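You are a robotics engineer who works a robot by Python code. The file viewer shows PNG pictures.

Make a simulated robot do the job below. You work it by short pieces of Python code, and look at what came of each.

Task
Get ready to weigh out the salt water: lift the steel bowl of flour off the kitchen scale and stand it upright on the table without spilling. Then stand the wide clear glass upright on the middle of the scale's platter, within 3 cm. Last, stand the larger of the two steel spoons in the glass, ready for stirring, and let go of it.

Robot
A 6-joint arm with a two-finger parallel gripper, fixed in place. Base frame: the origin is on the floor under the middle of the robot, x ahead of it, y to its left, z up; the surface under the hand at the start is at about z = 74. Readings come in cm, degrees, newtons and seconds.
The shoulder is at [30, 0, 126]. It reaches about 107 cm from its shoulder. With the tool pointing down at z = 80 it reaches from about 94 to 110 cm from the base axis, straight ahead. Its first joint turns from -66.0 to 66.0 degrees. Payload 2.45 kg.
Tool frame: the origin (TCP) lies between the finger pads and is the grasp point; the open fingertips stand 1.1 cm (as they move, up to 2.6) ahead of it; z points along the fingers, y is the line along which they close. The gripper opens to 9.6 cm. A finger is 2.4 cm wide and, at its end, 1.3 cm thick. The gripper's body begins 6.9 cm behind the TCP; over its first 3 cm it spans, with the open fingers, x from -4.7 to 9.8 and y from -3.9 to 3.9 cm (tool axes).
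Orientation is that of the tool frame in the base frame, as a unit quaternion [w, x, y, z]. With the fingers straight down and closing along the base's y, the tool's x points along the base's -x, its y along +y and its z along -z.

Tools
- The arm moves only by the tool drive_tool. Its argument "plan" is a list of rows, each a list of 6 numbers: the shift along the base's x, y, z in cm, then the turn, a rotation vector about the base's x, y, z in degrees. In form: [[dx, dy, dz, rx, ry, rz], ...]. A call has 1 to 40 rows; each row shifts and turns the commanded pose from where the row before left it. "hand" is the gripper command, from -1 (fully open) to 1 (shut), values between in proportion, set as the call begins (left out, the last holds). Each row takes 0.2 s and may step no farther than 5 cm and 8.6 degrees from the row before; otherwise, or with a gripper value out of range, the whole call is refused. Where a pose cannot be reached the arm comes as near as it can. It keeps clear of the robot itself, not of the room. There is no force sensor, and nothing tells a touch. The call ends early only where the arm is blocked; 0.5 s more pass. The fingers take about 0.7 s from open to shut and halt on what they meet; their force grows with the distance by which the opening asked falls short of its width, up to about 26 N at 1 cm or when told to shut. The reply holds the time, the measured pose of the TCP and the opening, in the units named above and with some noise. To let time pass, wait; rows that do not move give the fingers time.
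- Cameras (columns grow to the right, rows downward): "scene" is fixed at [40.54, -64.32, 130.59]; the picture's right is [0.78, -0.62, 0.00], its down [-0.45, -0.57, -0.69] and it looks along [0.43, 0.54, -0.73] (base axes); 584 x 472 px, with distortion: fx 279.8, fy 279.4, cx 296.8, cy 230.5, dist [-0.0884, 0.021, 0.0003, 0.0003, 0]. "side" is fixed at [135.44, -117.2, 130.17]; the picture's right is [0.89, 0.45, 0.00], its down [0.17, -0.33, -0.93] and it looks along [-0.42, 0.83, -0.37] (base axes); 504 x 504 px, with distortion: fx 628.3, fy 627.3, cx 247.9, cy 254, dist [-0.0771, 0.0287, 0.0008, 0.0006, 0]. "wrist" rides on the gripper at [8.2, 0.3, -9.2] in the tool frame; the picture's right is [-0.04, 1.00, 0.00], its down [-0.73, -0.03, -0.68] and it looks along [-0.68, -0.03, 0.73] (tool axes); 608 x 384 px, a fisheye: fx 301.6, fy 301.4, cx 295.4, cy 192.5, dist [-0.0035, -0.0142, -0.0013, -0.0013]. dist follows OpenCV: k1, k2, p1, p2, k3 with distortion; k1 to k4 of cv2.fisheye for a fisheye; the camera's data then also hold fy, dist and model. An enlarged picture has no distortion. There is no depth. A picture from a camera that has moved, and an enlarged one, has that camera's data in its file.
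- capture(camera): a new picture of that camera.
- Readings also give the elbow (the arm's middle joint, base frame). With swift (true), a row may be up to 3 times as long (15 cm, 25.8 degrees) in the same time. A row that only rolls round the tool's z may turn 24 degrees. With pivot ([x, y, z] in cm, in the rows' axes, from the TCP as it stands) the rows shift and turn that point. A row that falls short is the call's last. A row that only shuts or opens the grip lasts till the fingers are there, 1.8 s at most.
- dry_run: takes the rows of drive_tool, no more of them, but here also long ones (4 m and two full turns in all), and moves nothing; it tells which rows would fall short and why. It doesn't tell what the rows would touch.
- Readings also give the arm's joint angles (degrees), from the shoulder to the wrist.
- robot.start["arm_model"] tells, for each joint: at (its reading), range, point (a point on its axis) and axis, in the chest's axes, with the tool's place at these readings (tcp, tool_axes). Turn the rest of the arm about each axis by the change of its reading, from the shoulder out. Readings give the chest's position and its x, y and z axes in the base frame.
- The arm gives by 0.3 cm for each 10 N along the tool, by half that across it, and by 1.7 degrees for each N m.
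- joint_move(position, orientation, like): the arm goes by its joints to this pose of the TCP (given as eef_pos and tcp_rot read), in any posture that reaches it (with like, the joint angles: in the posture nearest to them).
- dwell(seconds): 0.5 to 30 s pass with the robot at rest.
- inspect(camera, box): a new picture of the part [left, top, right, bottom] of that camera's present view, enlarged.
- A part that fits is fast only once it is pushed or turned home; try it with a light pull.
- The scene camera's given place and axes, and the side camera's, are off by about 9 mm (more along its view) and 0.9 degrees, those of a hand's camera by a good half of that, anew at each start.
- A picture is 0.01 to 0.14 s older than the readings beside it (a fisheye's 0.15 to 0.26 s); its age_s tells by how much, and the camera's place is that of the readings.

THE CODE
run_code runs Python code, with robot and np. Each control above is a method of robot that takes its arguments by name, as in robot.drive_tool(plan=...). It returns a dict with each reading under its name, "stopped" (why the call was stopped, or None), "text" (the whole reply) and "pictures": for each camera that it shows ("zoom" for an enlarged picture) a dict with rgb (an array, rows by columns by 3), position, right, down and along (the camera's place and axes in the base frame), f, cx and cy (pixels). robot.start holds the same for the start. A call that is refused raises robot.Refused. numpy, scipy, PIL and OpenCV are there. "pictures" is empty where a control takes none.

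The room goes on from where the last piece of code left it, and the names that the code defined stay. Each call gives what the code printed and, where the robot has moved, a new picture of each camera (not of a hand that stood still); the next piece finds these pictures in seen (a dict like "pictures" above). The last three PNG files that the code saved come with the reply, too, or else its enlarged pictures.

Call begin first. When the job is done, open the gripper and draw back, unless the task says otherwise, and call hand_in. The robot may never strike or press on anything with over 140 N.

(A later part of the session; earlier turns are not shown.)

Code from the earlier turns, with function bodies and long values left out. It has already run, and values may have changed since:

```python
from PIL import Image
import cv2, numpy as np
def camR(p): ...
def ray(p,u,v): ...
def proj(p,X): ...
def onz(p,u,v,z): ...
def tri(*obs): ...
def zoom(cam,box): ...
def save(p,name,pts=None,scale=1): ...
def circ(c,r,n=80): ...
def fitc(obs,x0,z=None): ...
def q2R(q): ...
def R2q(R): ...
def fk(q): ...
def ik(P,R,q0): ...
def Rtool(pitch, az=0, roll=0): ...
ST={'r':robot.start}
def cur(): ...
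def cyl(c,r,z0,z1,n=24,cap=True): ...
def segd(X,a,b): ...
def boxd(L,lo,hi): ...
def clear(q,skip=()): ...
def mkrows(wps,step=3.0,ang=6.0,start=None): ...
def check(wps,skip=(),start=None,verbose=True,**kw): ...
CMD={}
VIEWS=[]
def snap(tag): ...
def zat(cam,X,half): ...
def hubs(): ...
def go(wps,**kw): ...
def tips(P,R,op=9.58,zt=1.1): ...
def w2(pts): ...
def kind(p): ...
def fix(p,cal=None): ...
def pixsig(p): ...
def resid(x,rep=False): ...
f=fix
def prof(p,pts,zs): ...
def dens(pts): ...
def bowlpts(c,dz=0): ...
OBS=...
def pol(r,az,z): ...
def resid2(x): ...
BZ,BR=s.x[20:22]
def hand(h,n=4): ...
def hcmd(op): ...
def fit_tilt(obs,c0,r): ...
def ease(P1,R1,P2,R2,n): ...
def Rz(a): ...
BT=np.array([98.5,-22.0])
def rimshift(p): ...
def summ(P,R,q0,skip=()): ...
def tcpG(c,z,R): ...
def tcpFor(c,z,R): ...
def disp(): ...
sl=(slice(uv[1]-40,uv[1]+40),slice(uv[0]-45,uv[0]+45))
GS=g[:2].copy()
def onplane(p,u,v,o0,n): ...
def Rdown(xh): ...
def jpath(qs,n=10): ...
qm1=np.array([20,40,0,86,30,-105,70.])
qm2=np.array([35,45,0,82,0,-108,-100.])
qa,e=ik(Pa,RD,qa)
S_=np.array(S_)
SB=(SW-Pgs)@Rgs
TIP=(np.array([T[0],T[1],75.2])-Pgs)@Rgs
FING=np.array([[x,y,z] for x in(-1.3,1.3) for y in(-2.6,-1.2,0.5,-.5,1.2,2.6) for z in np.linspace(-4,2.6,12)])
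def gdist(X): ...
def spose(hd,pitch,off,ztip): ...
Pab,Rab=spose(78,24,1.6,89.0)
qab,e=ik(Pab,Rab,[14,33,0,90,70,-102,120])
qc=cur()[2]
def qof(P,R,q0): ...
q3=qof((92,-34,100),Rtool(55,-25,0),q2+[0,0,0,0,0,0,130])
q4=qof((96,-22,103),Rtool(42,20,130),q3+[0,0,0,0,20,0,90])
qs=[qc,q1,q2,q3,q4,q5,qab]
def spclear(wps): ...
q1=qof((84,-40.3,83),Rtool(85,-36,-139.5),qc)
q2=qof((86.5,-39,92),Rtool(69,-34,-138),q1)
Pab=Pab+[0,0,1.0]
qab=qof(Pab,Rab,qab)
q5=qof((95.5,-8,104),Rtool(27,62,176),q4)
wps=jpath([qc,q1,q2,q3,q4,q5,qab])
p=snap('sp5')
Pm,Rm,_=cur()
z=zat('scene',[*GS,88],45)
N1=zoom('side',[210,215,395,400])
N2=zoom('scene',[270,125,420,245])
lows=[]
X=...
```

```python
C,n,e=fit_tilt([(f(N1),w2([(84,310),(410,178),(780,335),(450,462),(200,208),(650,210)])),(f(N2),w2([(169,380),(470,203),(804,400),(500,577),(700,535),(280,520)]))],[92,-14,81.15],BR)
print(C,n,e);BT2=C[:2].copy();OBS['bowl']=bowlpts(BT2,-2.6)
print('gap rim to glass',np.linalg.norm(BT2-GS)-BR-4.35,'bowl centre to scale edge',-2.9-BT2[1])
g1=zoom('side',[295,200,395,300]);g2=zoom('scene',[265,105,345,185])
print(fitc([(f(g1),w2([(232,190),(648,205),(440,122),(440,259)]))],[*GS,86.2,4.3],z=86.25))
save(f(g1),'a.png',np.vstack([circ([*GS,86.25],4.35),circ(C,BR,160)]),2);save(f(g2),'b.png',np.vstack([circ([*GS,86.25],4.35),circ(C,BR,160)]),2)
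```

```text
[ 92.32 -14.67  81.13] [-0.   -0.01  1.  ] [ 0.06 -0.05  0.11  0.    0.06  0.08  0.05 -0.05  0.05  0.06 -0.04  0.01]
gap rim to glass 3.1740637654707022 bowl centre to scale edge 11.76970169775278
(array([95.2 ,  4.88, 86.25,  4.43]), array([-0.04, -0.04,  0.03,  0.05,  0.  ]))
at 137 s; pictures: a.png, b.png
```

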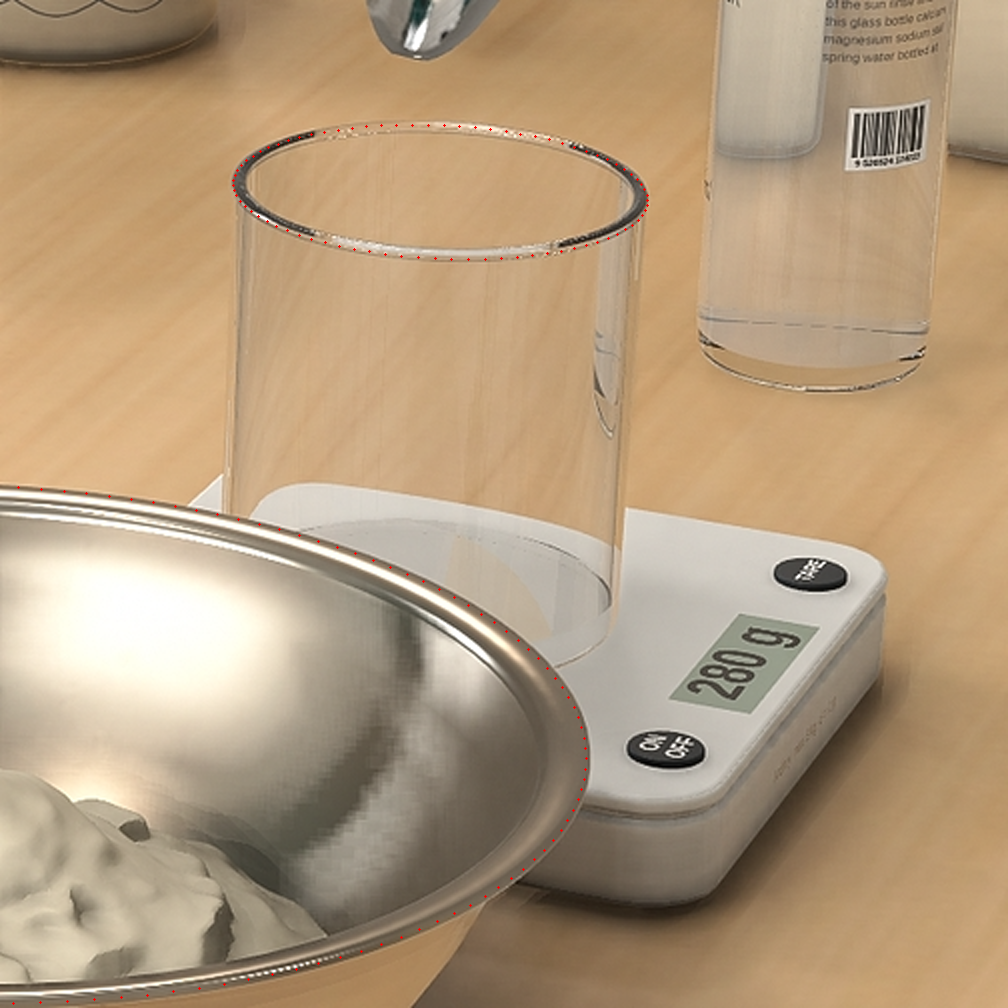

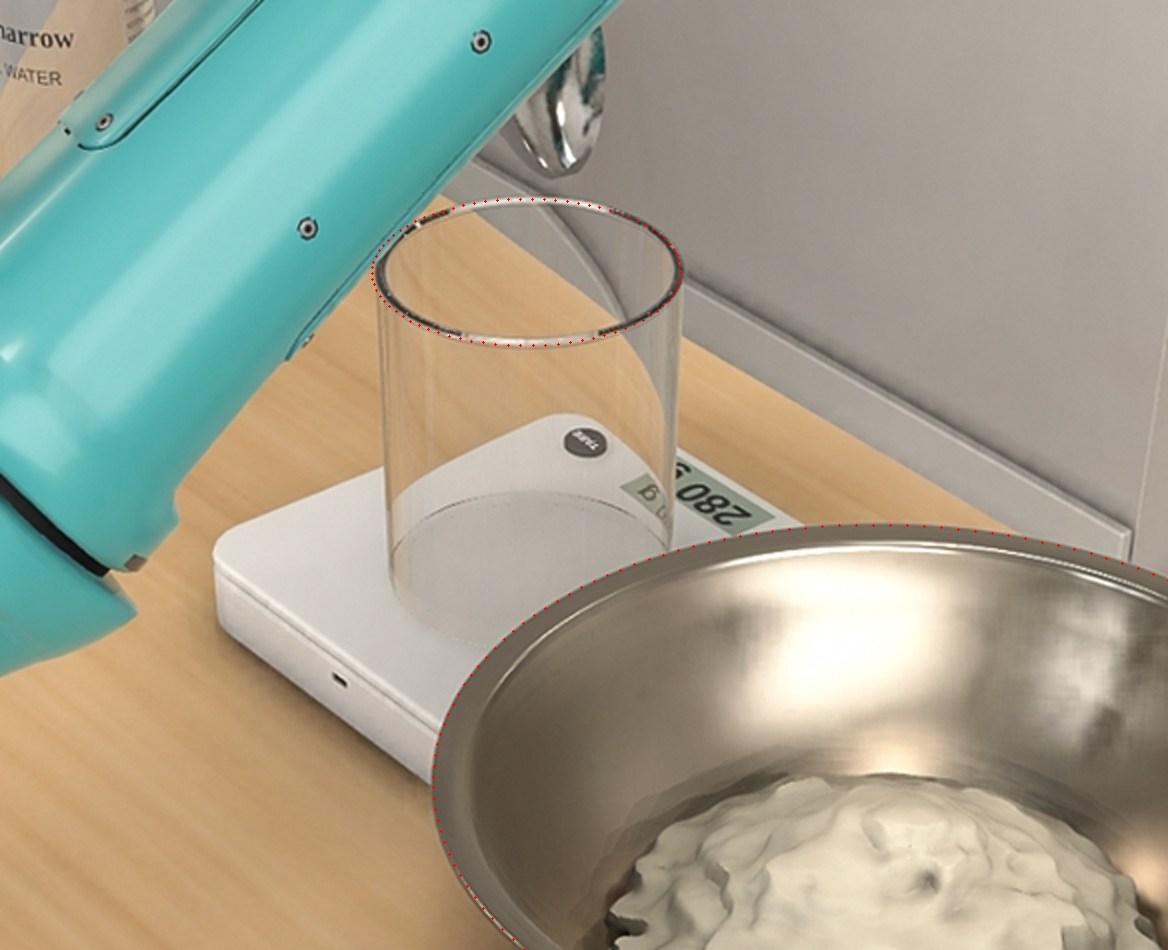

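```python
w=[spose(78,24,1.8,86),spose(78,25,2.3,81.5),spose(78,29,3.1,78.3)]
for P,R in mkrows(w,step=1)[1][::3]:
    print(gdist(P+SB@R.T).min().round(2),gdist(P+FING@R.T).min().round(2),end=' | ')
r=go(w,step=0.7,ang=1.5,fromcmd=False)
p=snap('sp6');Pm,Rm,_=cur();X=Pm+SB@Rm.T;print('tip',Pm+Rm@TIP)
save(f(p),'a.png',np.vstack([circ([*GS,86.25],4.35)]),2)
z=zoom('side',[290,185,400,295]);save(f(z),'b.png',X[::3],2)
```

```text
3.49 12.76 | 2.06 9.98 | 1.72 7.22 | 1.45 4.47 | 0.88 1.74 | rows 19 ikerr 0.00 maxjstep 1.1 q [  11.24   28.57    0.     85.3    62.88 -100.7   111.48] elbow [54.43 -4.86 88.91] [(('elbow', 'timer'), 3.3), (('hand', 'glass'), 3.7), (('fore', 'timer'), 6.8), (('fore', 'bowl'), 7.7)]
at [95.52  6.8  90.52] err [0.03 0.05 0.14] [-0.01 -0.18 -0.16] open 1.08 q [  11.3   28.3    0.    86.1   63.  -100.6  111.8]
tip [94.65  1.85 78.43]
at 142 s; pictures: scene, wrist, side, a.png, b.png
```

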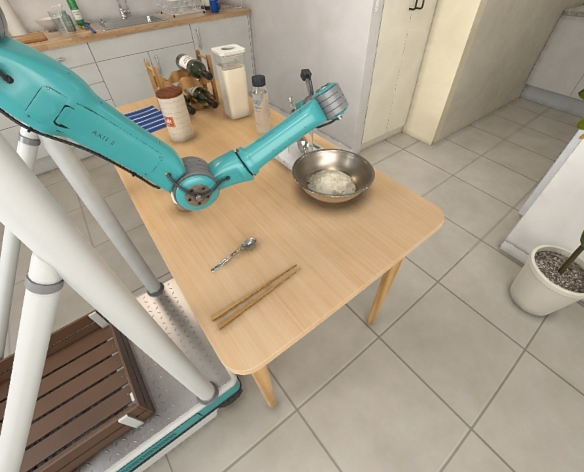

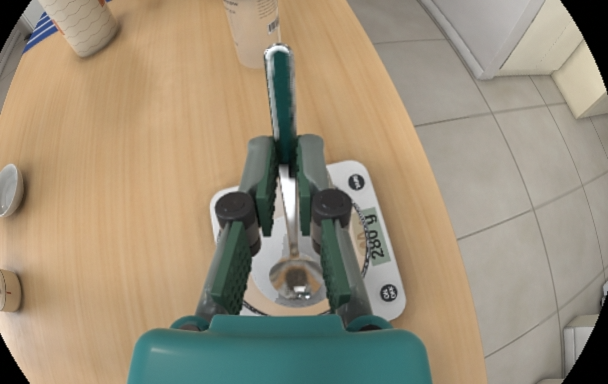

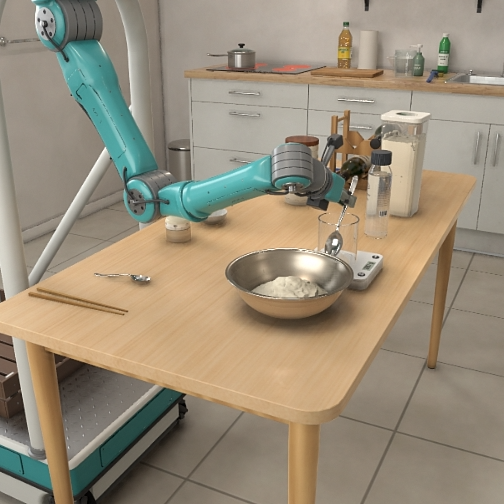

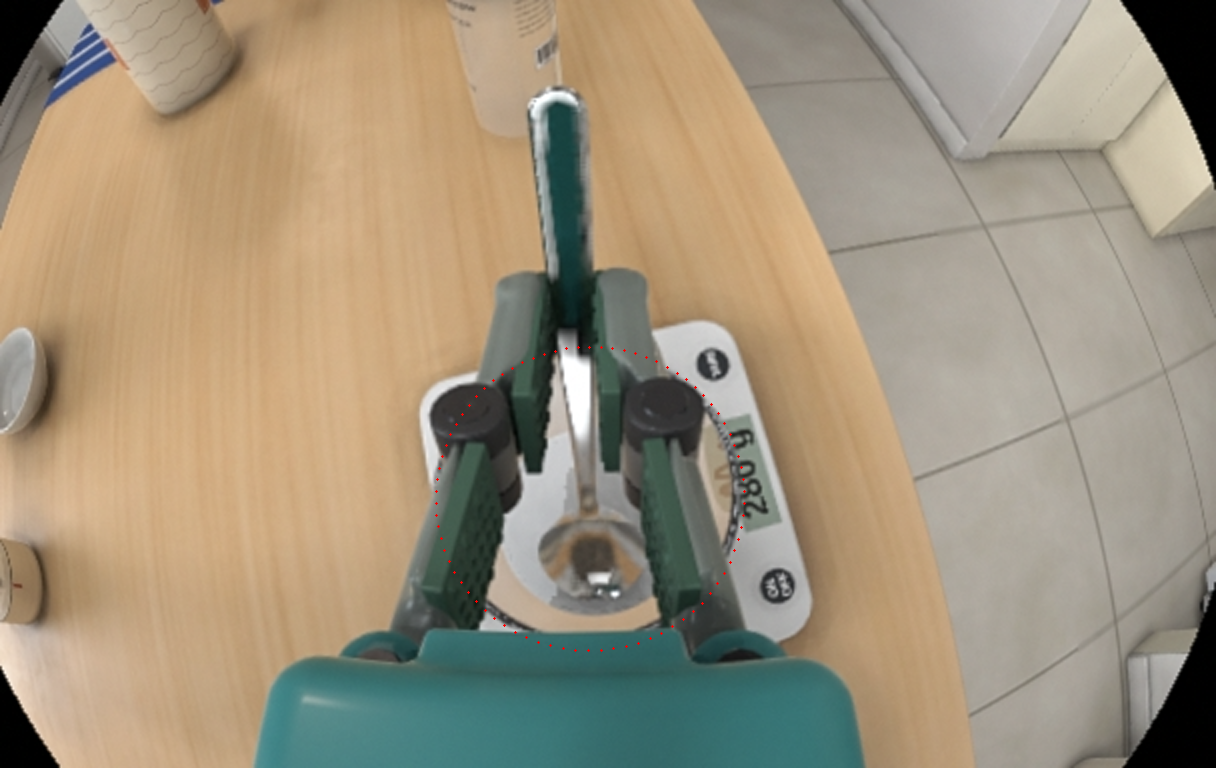

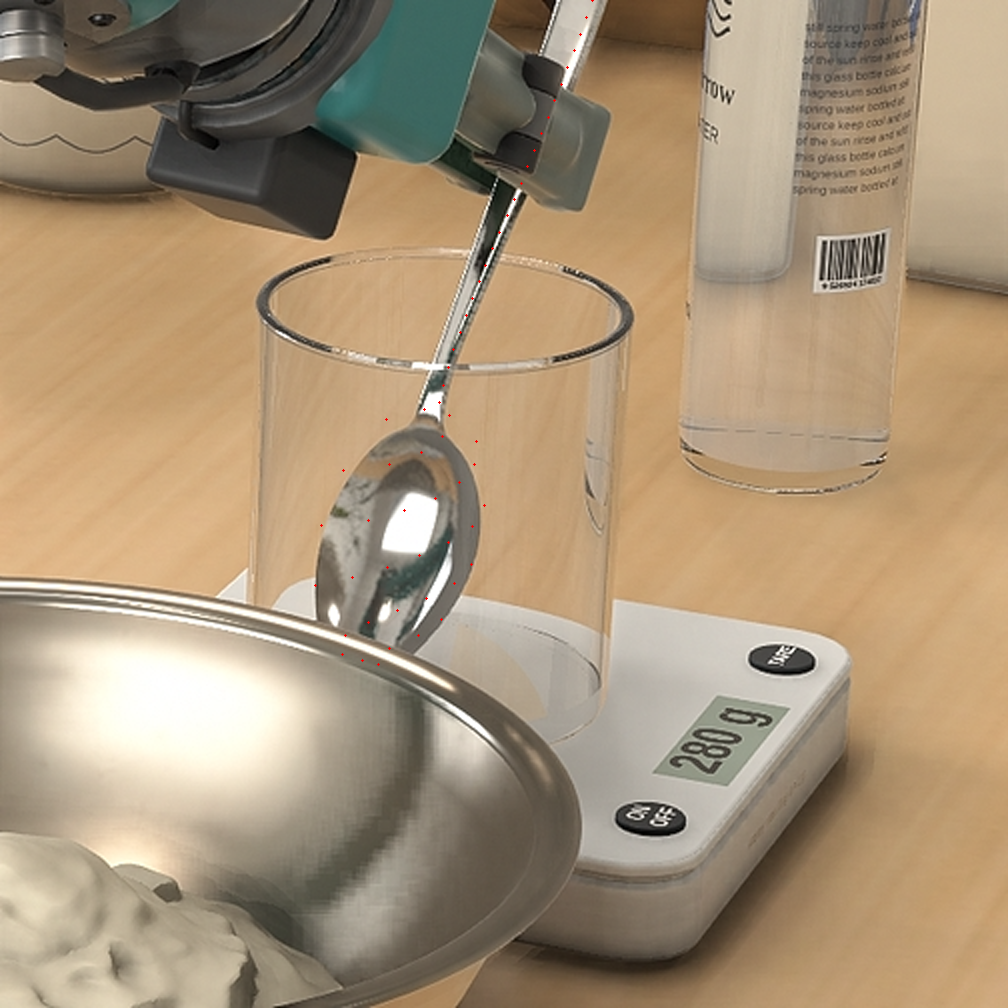

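```python
d0,z0=disp();ims=[]
for dz in (.6,.2,.15,.15,.15,.15,.15):
    r=go([(CMD['P']+[0,-0.02,-dz],CMD['R'])],step=0.2);robot.dwell(seconds=0.6)
    d,z=disp();cc=np.corrcoef(d[sl].ravel(),d0[sl].ravel())[0,1];Pm,Rm,_=cur()
    print('corr',cc,'tip',Pm+Rm@TIP,'fingers',gdist(Pm+FING@Rm.T).min());ims.append(z['rgb'])
    if cc<0.95: break
Image.fromarray(np.hstack(ims[-3:])).save('a.png')
z=zoom('side',[290,185,400,295]);save(f(z),'b.png',None,2)
```

```text
rows 4 ikerr 0.00 maxjstep 0.9 q [  11.26   28.34    0.     84.78   62.76 -100.37  110.79] elbow [54.27 -4.83 88.8 ] [(('elbow', 'timer'), 3.2), (('hand', 'glass'), 3.3), (('fore', 'timer'), 6.6), (('fore', 'bowl'), 7.4)]
at [95.45  6.8  89.76] err [-0.04  0.07 -0.02] [ 0.13 -0.27 -0.21] open 1.08 q [  11.3   28.     0.    85.7   62.9 -100.3  111.1]
corr 0.9995023543832771 tip [94.59  1.88 77.66] fingers 1.1259243737754085
rows 2 ikerr 0.00 maxjstep 1.0 q [  11.27   28.26    0.     84.6    62.72 -100.27  110.56] elbow [54.23 -4.83 88.77] [(('hand', 'glass'), 3.1), (('elbow', 'timer'), 3.2), (('fore', 'timer'), 6.6), (('hand', 'bowl'), 7.2)]
at [95.42  6.72 89.67] err [-0.07  0.01  0.09] [ 0.02 -0.23 -0.1 ] open 1.08 q [  11.2   28.1    0.    85.5   62.8 -100.2  110.9]
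corr 0.7348448574786807 tip [94.56  1.77 77.58] fingers 1.0271767111971466
at 145 s; pictures: scene, wrist, side, a.png, b.png
```

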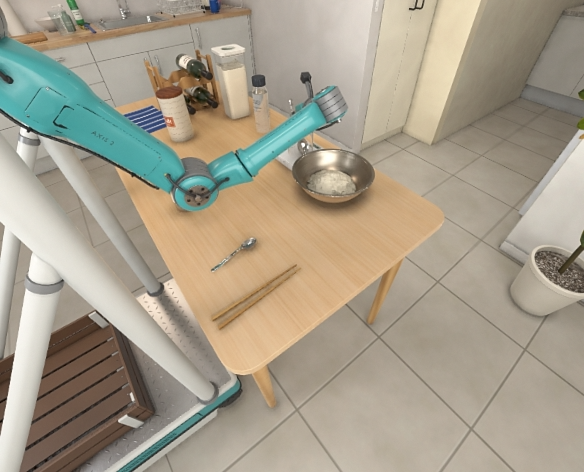

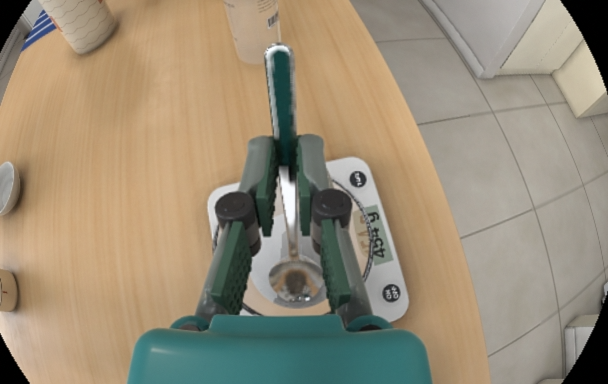

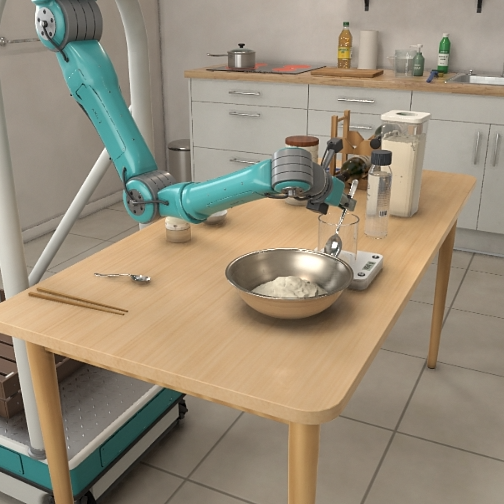

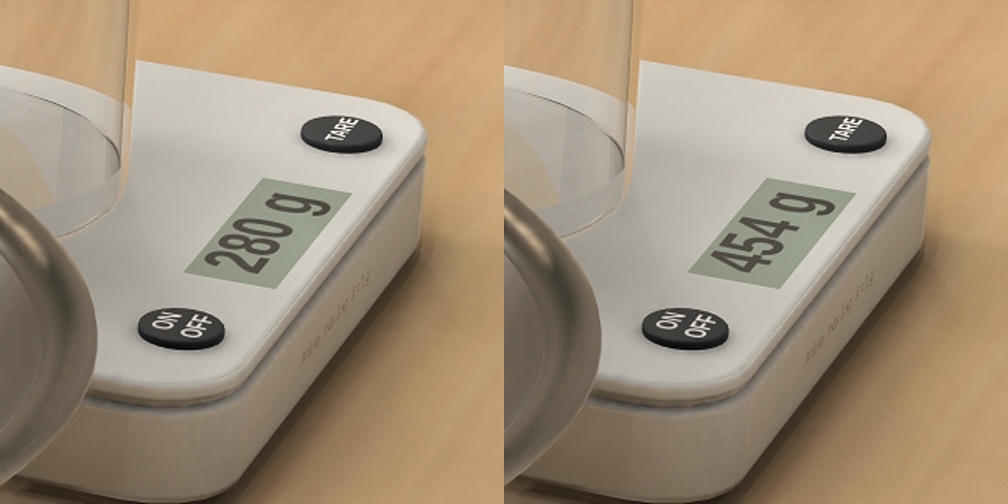

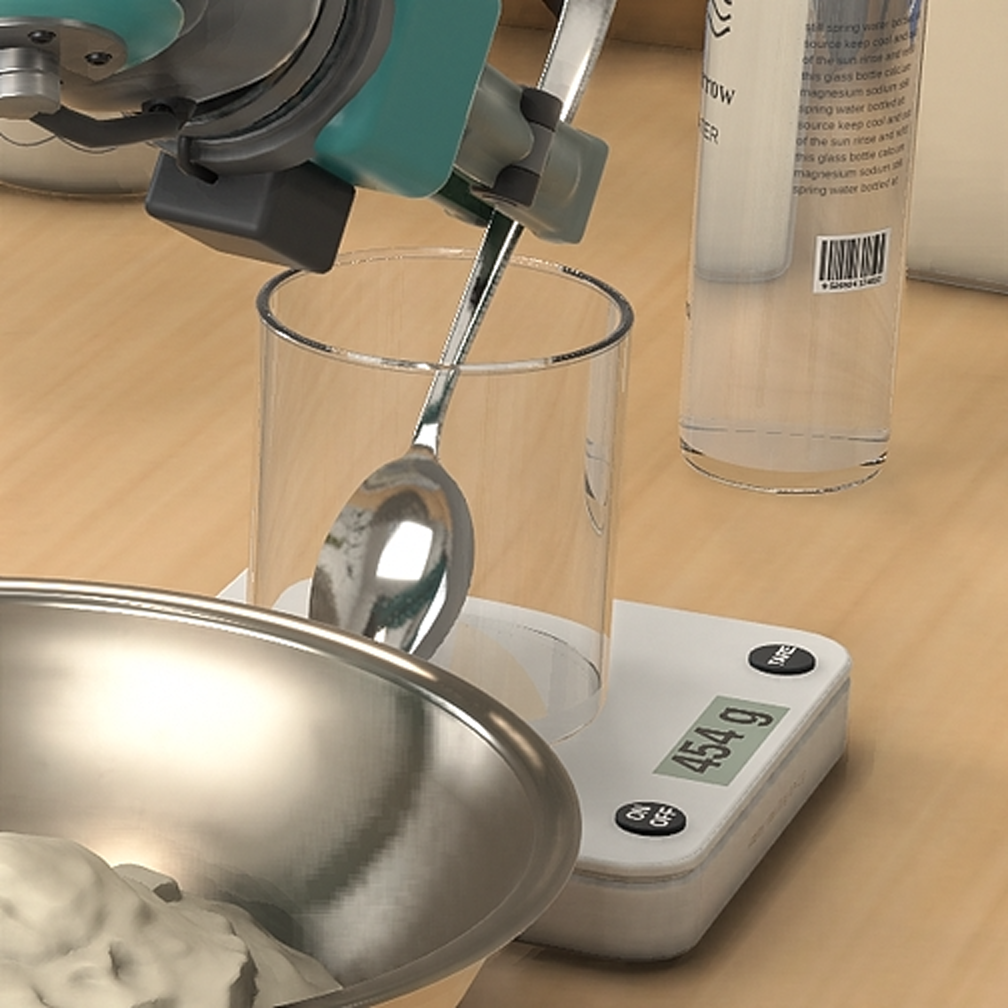

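```python
tipc=CMD['P']+CMD['R']@TIP;Rn=Rtool(32,78,180)@Rtool(29,78,180).T@CMD['R'];Pn=tipc+[0,0,0.06]-Rn@TIP
print('fingers',gdist(Pn+FING@Rn.T).min(),'handle',gdist(Pn+SB@Rn.T)[S_[:,0]>6.2].min())
r=go([(Pn,Rn)],step=0.2,ang=0.6)
hand(hcmd(0.8),3);hand(hcmd(1.3),4);hand(hcmd(2.0),4)
p=snap('sp7');save(f(p),'a.png',None,2)
z=zoom('side',[290,185,400,295]);save(f(z),'b.png',None,2)
```

```text
fingers 0.6345526022501957 handle 1.0203145286197797
rows 5 ikerr 0.00 maxjstep 0.8 q [  10.16   28.61    0.     85.21   59.68 -100.91  111.38] elbow [54.54 -4.4  88.92] [(('hand', 'glass'), 2.9), (('elbow', 'timer'), 3.2), (('fore', 'timer'), 6.5), (('hand', 'bowl'), 7.3)]
at [95.72  7.23 89.38] err [ 0.1  -0.1   0.02] [ 0.2   0.02 -0.13] open 1.08 q [  10.3   28.6    0.    85.8   59.9 -101.   111.8]
hand 0.8333333333333333 open 1.08 at [95.71, 7.28, 89.41] None
hand 0.7291666666666666 open 1.32 at [95.72, 7.19, 89.37] None
hand 0.5833333333333333 open 2.01 at [95.68, 7.24, 89.39] None
at 150 s; pictures: scene, wrist, side, a.png, b.png
```

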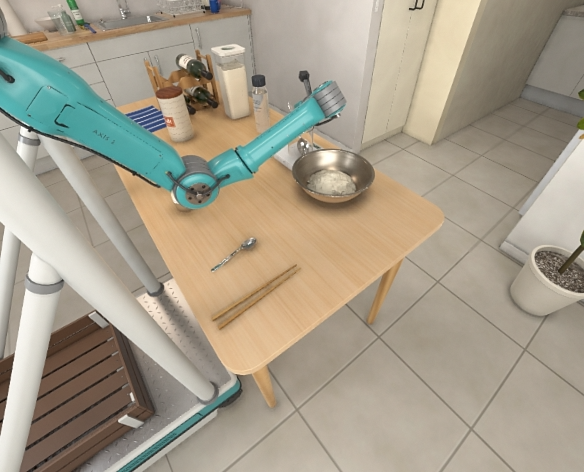

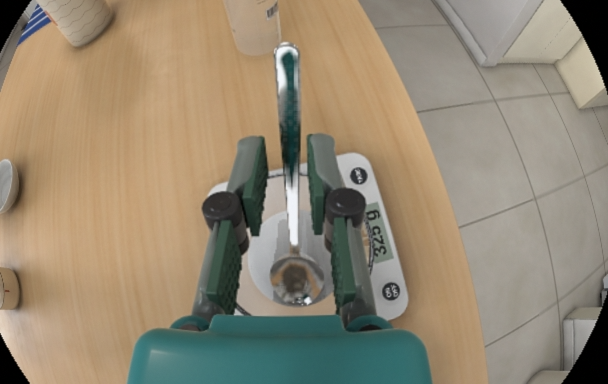

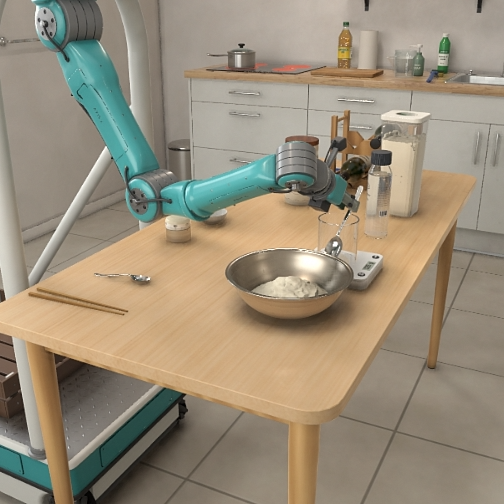

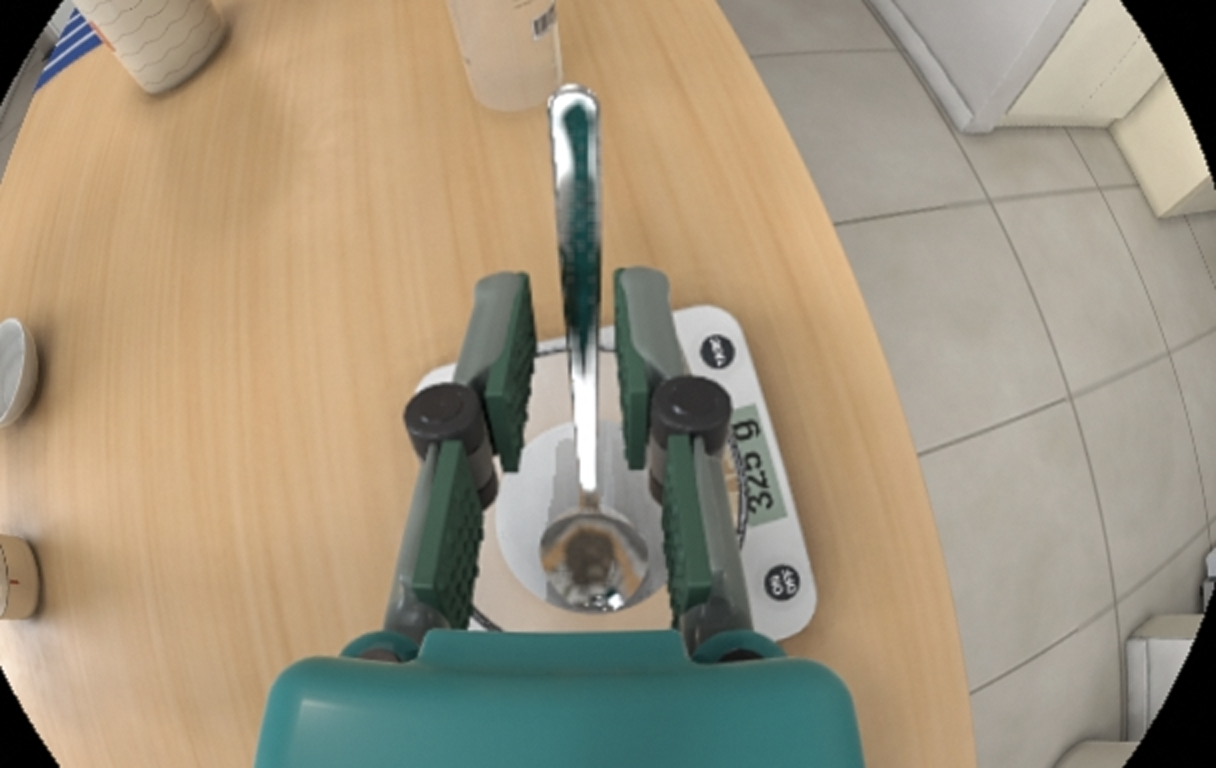

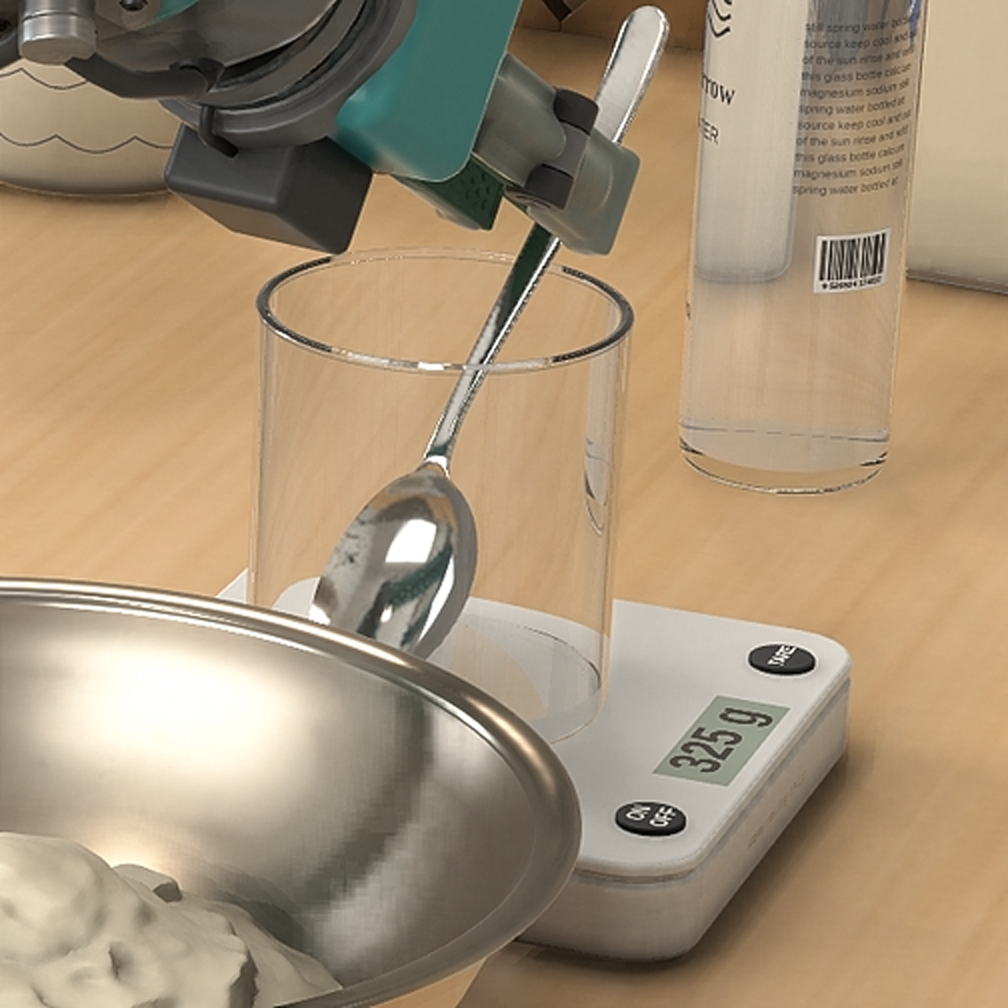

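```python
Rn=CMD['R'];P1=CMD['P']-Rn[:,2]*5+[0,0,1.5]
r=go([(P1,Rn)],step=0.7)
r=go([((96.5,0,101),Rtool(30,72,180)),((99,-6,106),Rtool(36,52,180))],step=1.5,ang=3)
hand(-1,4)
ST['r']=robot.dwell(seconds=5)
pf=snap('end');save(f(pf),'a.png',np.vstack([circ([*GS,86.25],4.35),circ([*BT2,81.13],BR,160)]),2)
z=zoom('side',[215,170,405,360]);save(f(z),'b.png',np.vstack([circ([*GS,86.25],4.35),circ([*BT2,81.13],BR,160)]),2)
a=robot.start['pictures'];s1=robot.capture(camera='scene')['pictures']['scene'];s2=robot.capture(camera='side')['pictures']['side']
Image.fromarray(np.vstack([np.hstack([a['scene']['rgb'],s1['rgb']]),np.pad(np.hstack([a['side']['rgb'],s2['rgb']]),((0,0),(0,160),(0,0)))])).save('c.png')
```

```text
rows 9 ikerr 0.00 maxjstep 0.6 q [  14.04   30.53    0.     88.36   62.07 -106.41  114.2 ] elbow [55.38 -6.35 89.78] [(('elbow', 'timer'), 3.4), (('hand', 'glass'), 3.6), (('fore', 'timer'), 6.7), (('hand', 'bowl'), 7.9)]
at [94.87  2.94 93.62] err [ 0.13 -0.24  0.11] [-0.06 -0.06 -0.11] open 2.01 q [  14.2   30.5    0.    89.1   62.2 -106.7  114.6]
rows 13 ikerr 0.00 maxjstep 2.1 q [  19.16   38.33    0.     97.33   52.03 -103.76  137.08] elbow [ 59.13 -10.12  93.66] [(('elbow', 'timer'), 5.5), (('fore', 'timer'), 9.0), (('hand', 'glass'), 10.0), (('fore', 'bowl'), 10.2)]
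at [ 99.05  -6.11 106.14] err [ 0.05 -0.11  0.14] [ 0.11 -0.04 -0.18] open 2.01 q [  19.3   38.3    0.    98.1   52.2 -103.9  137.6]
hand -1 open 9.6 at [99.05, -6.11, 106.1] None
at 162 s; pictures: scene, wrist, side, a.png, b.png, c.png
```

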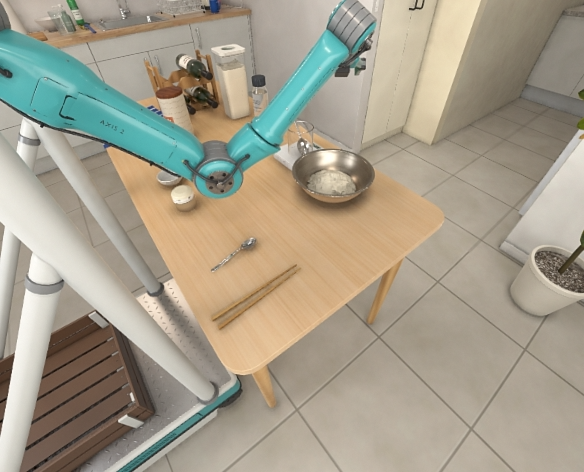

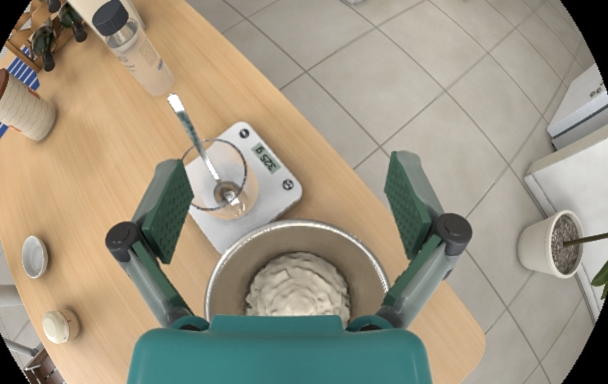

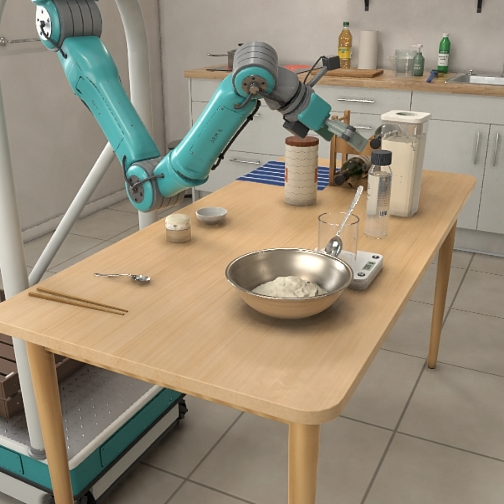

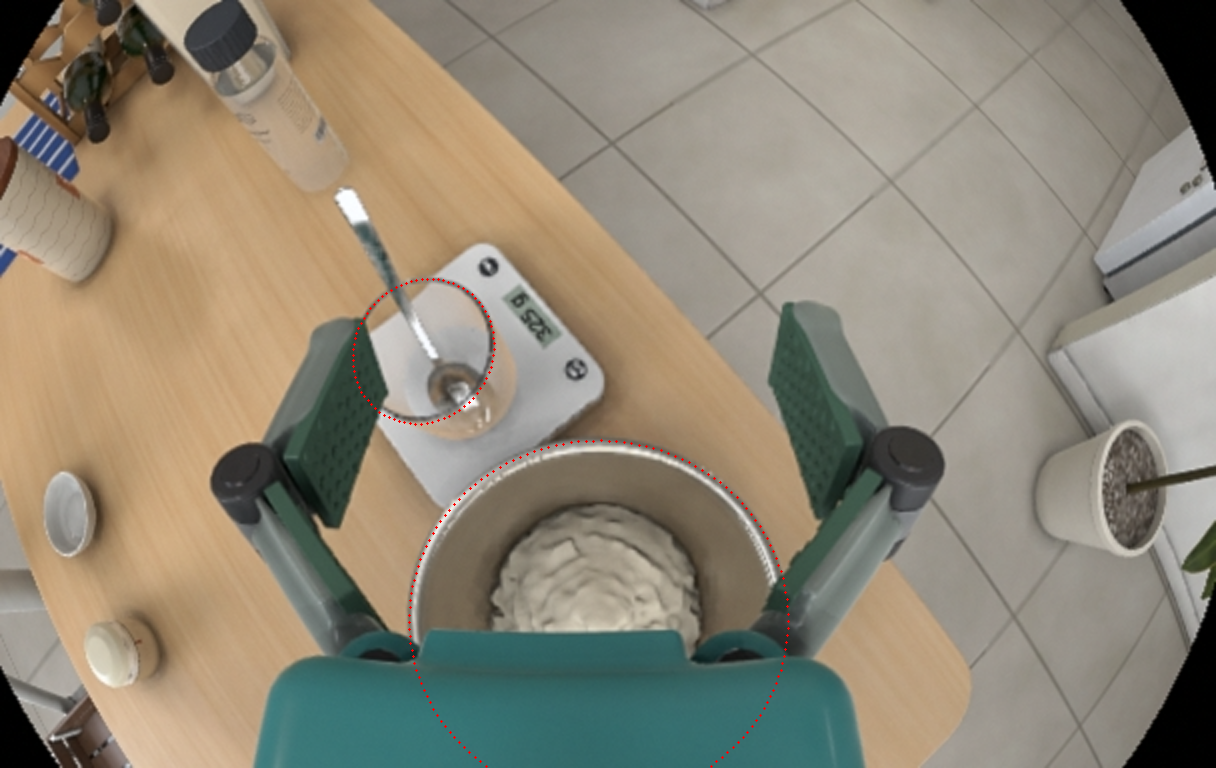

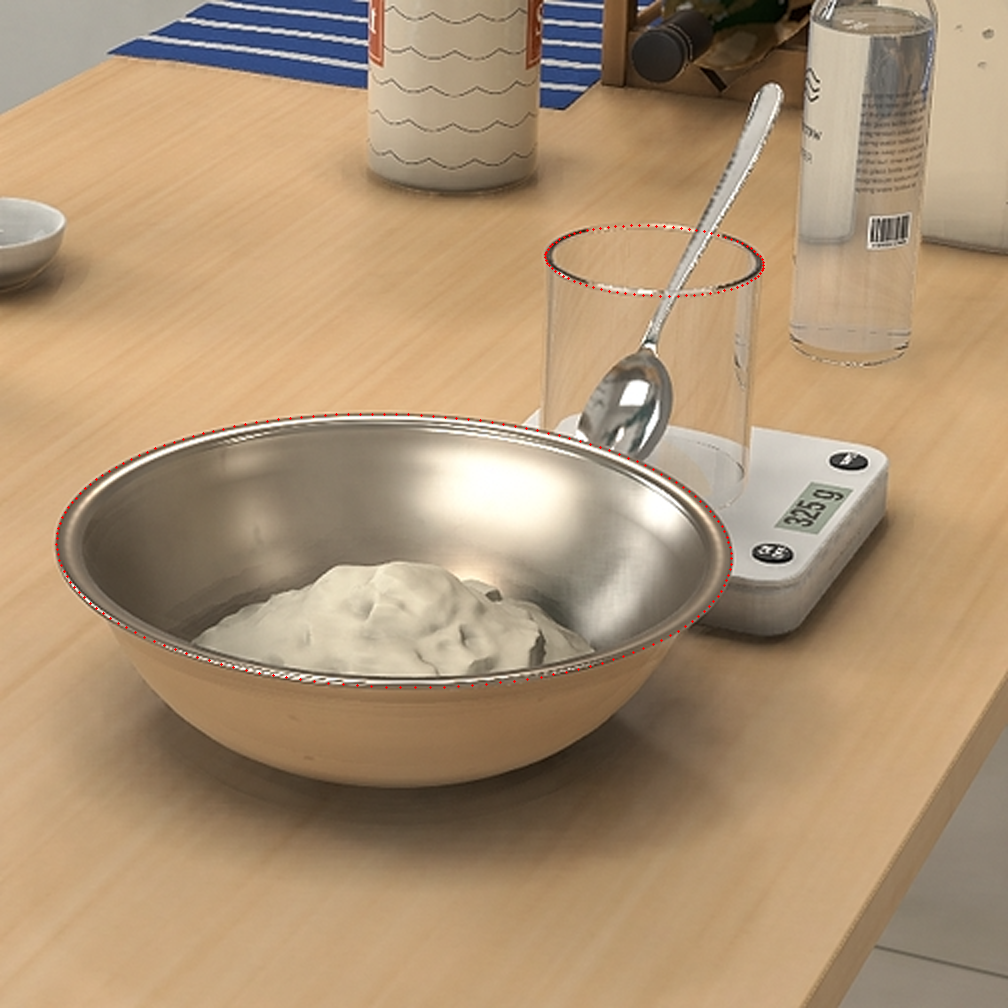

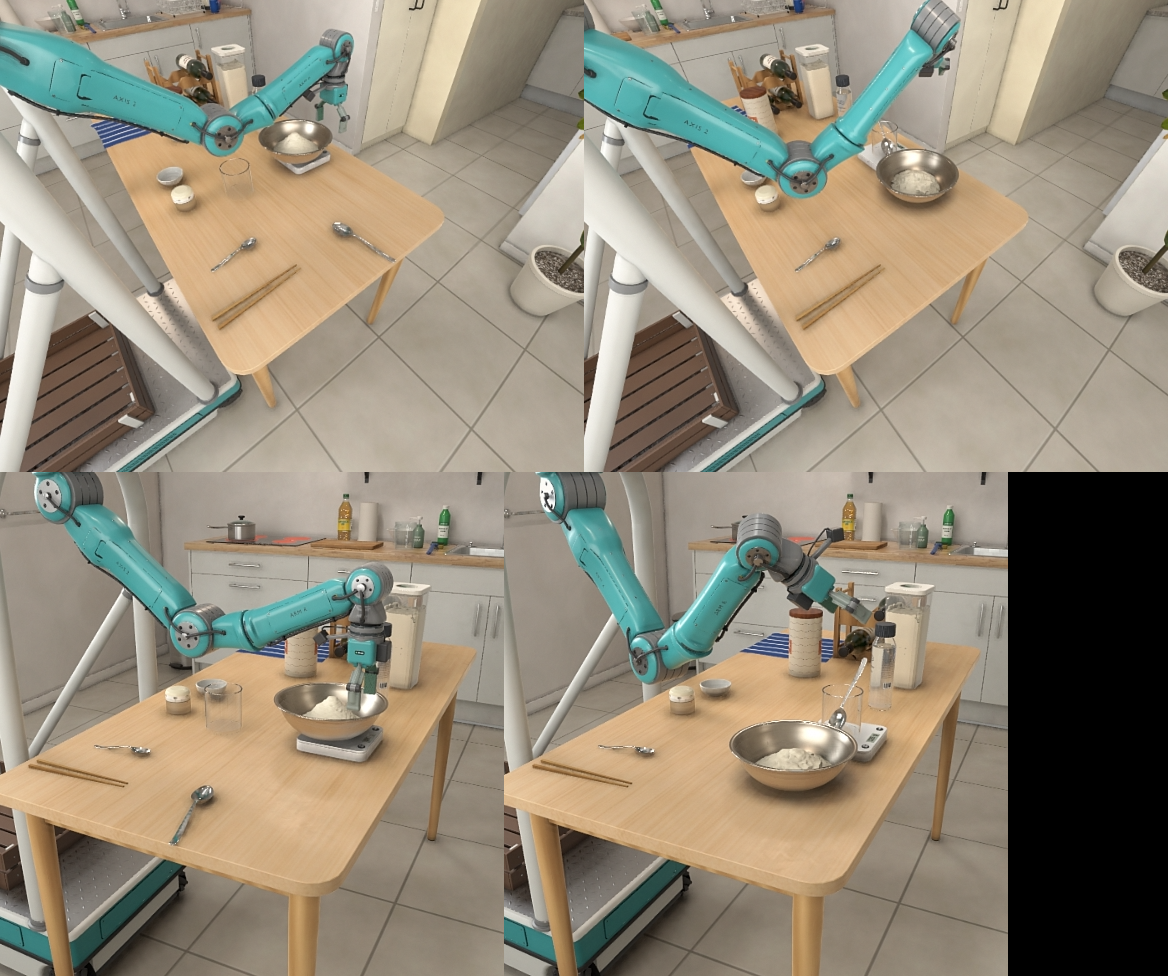

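Request:
hand_in()

```text
Handed in.
```

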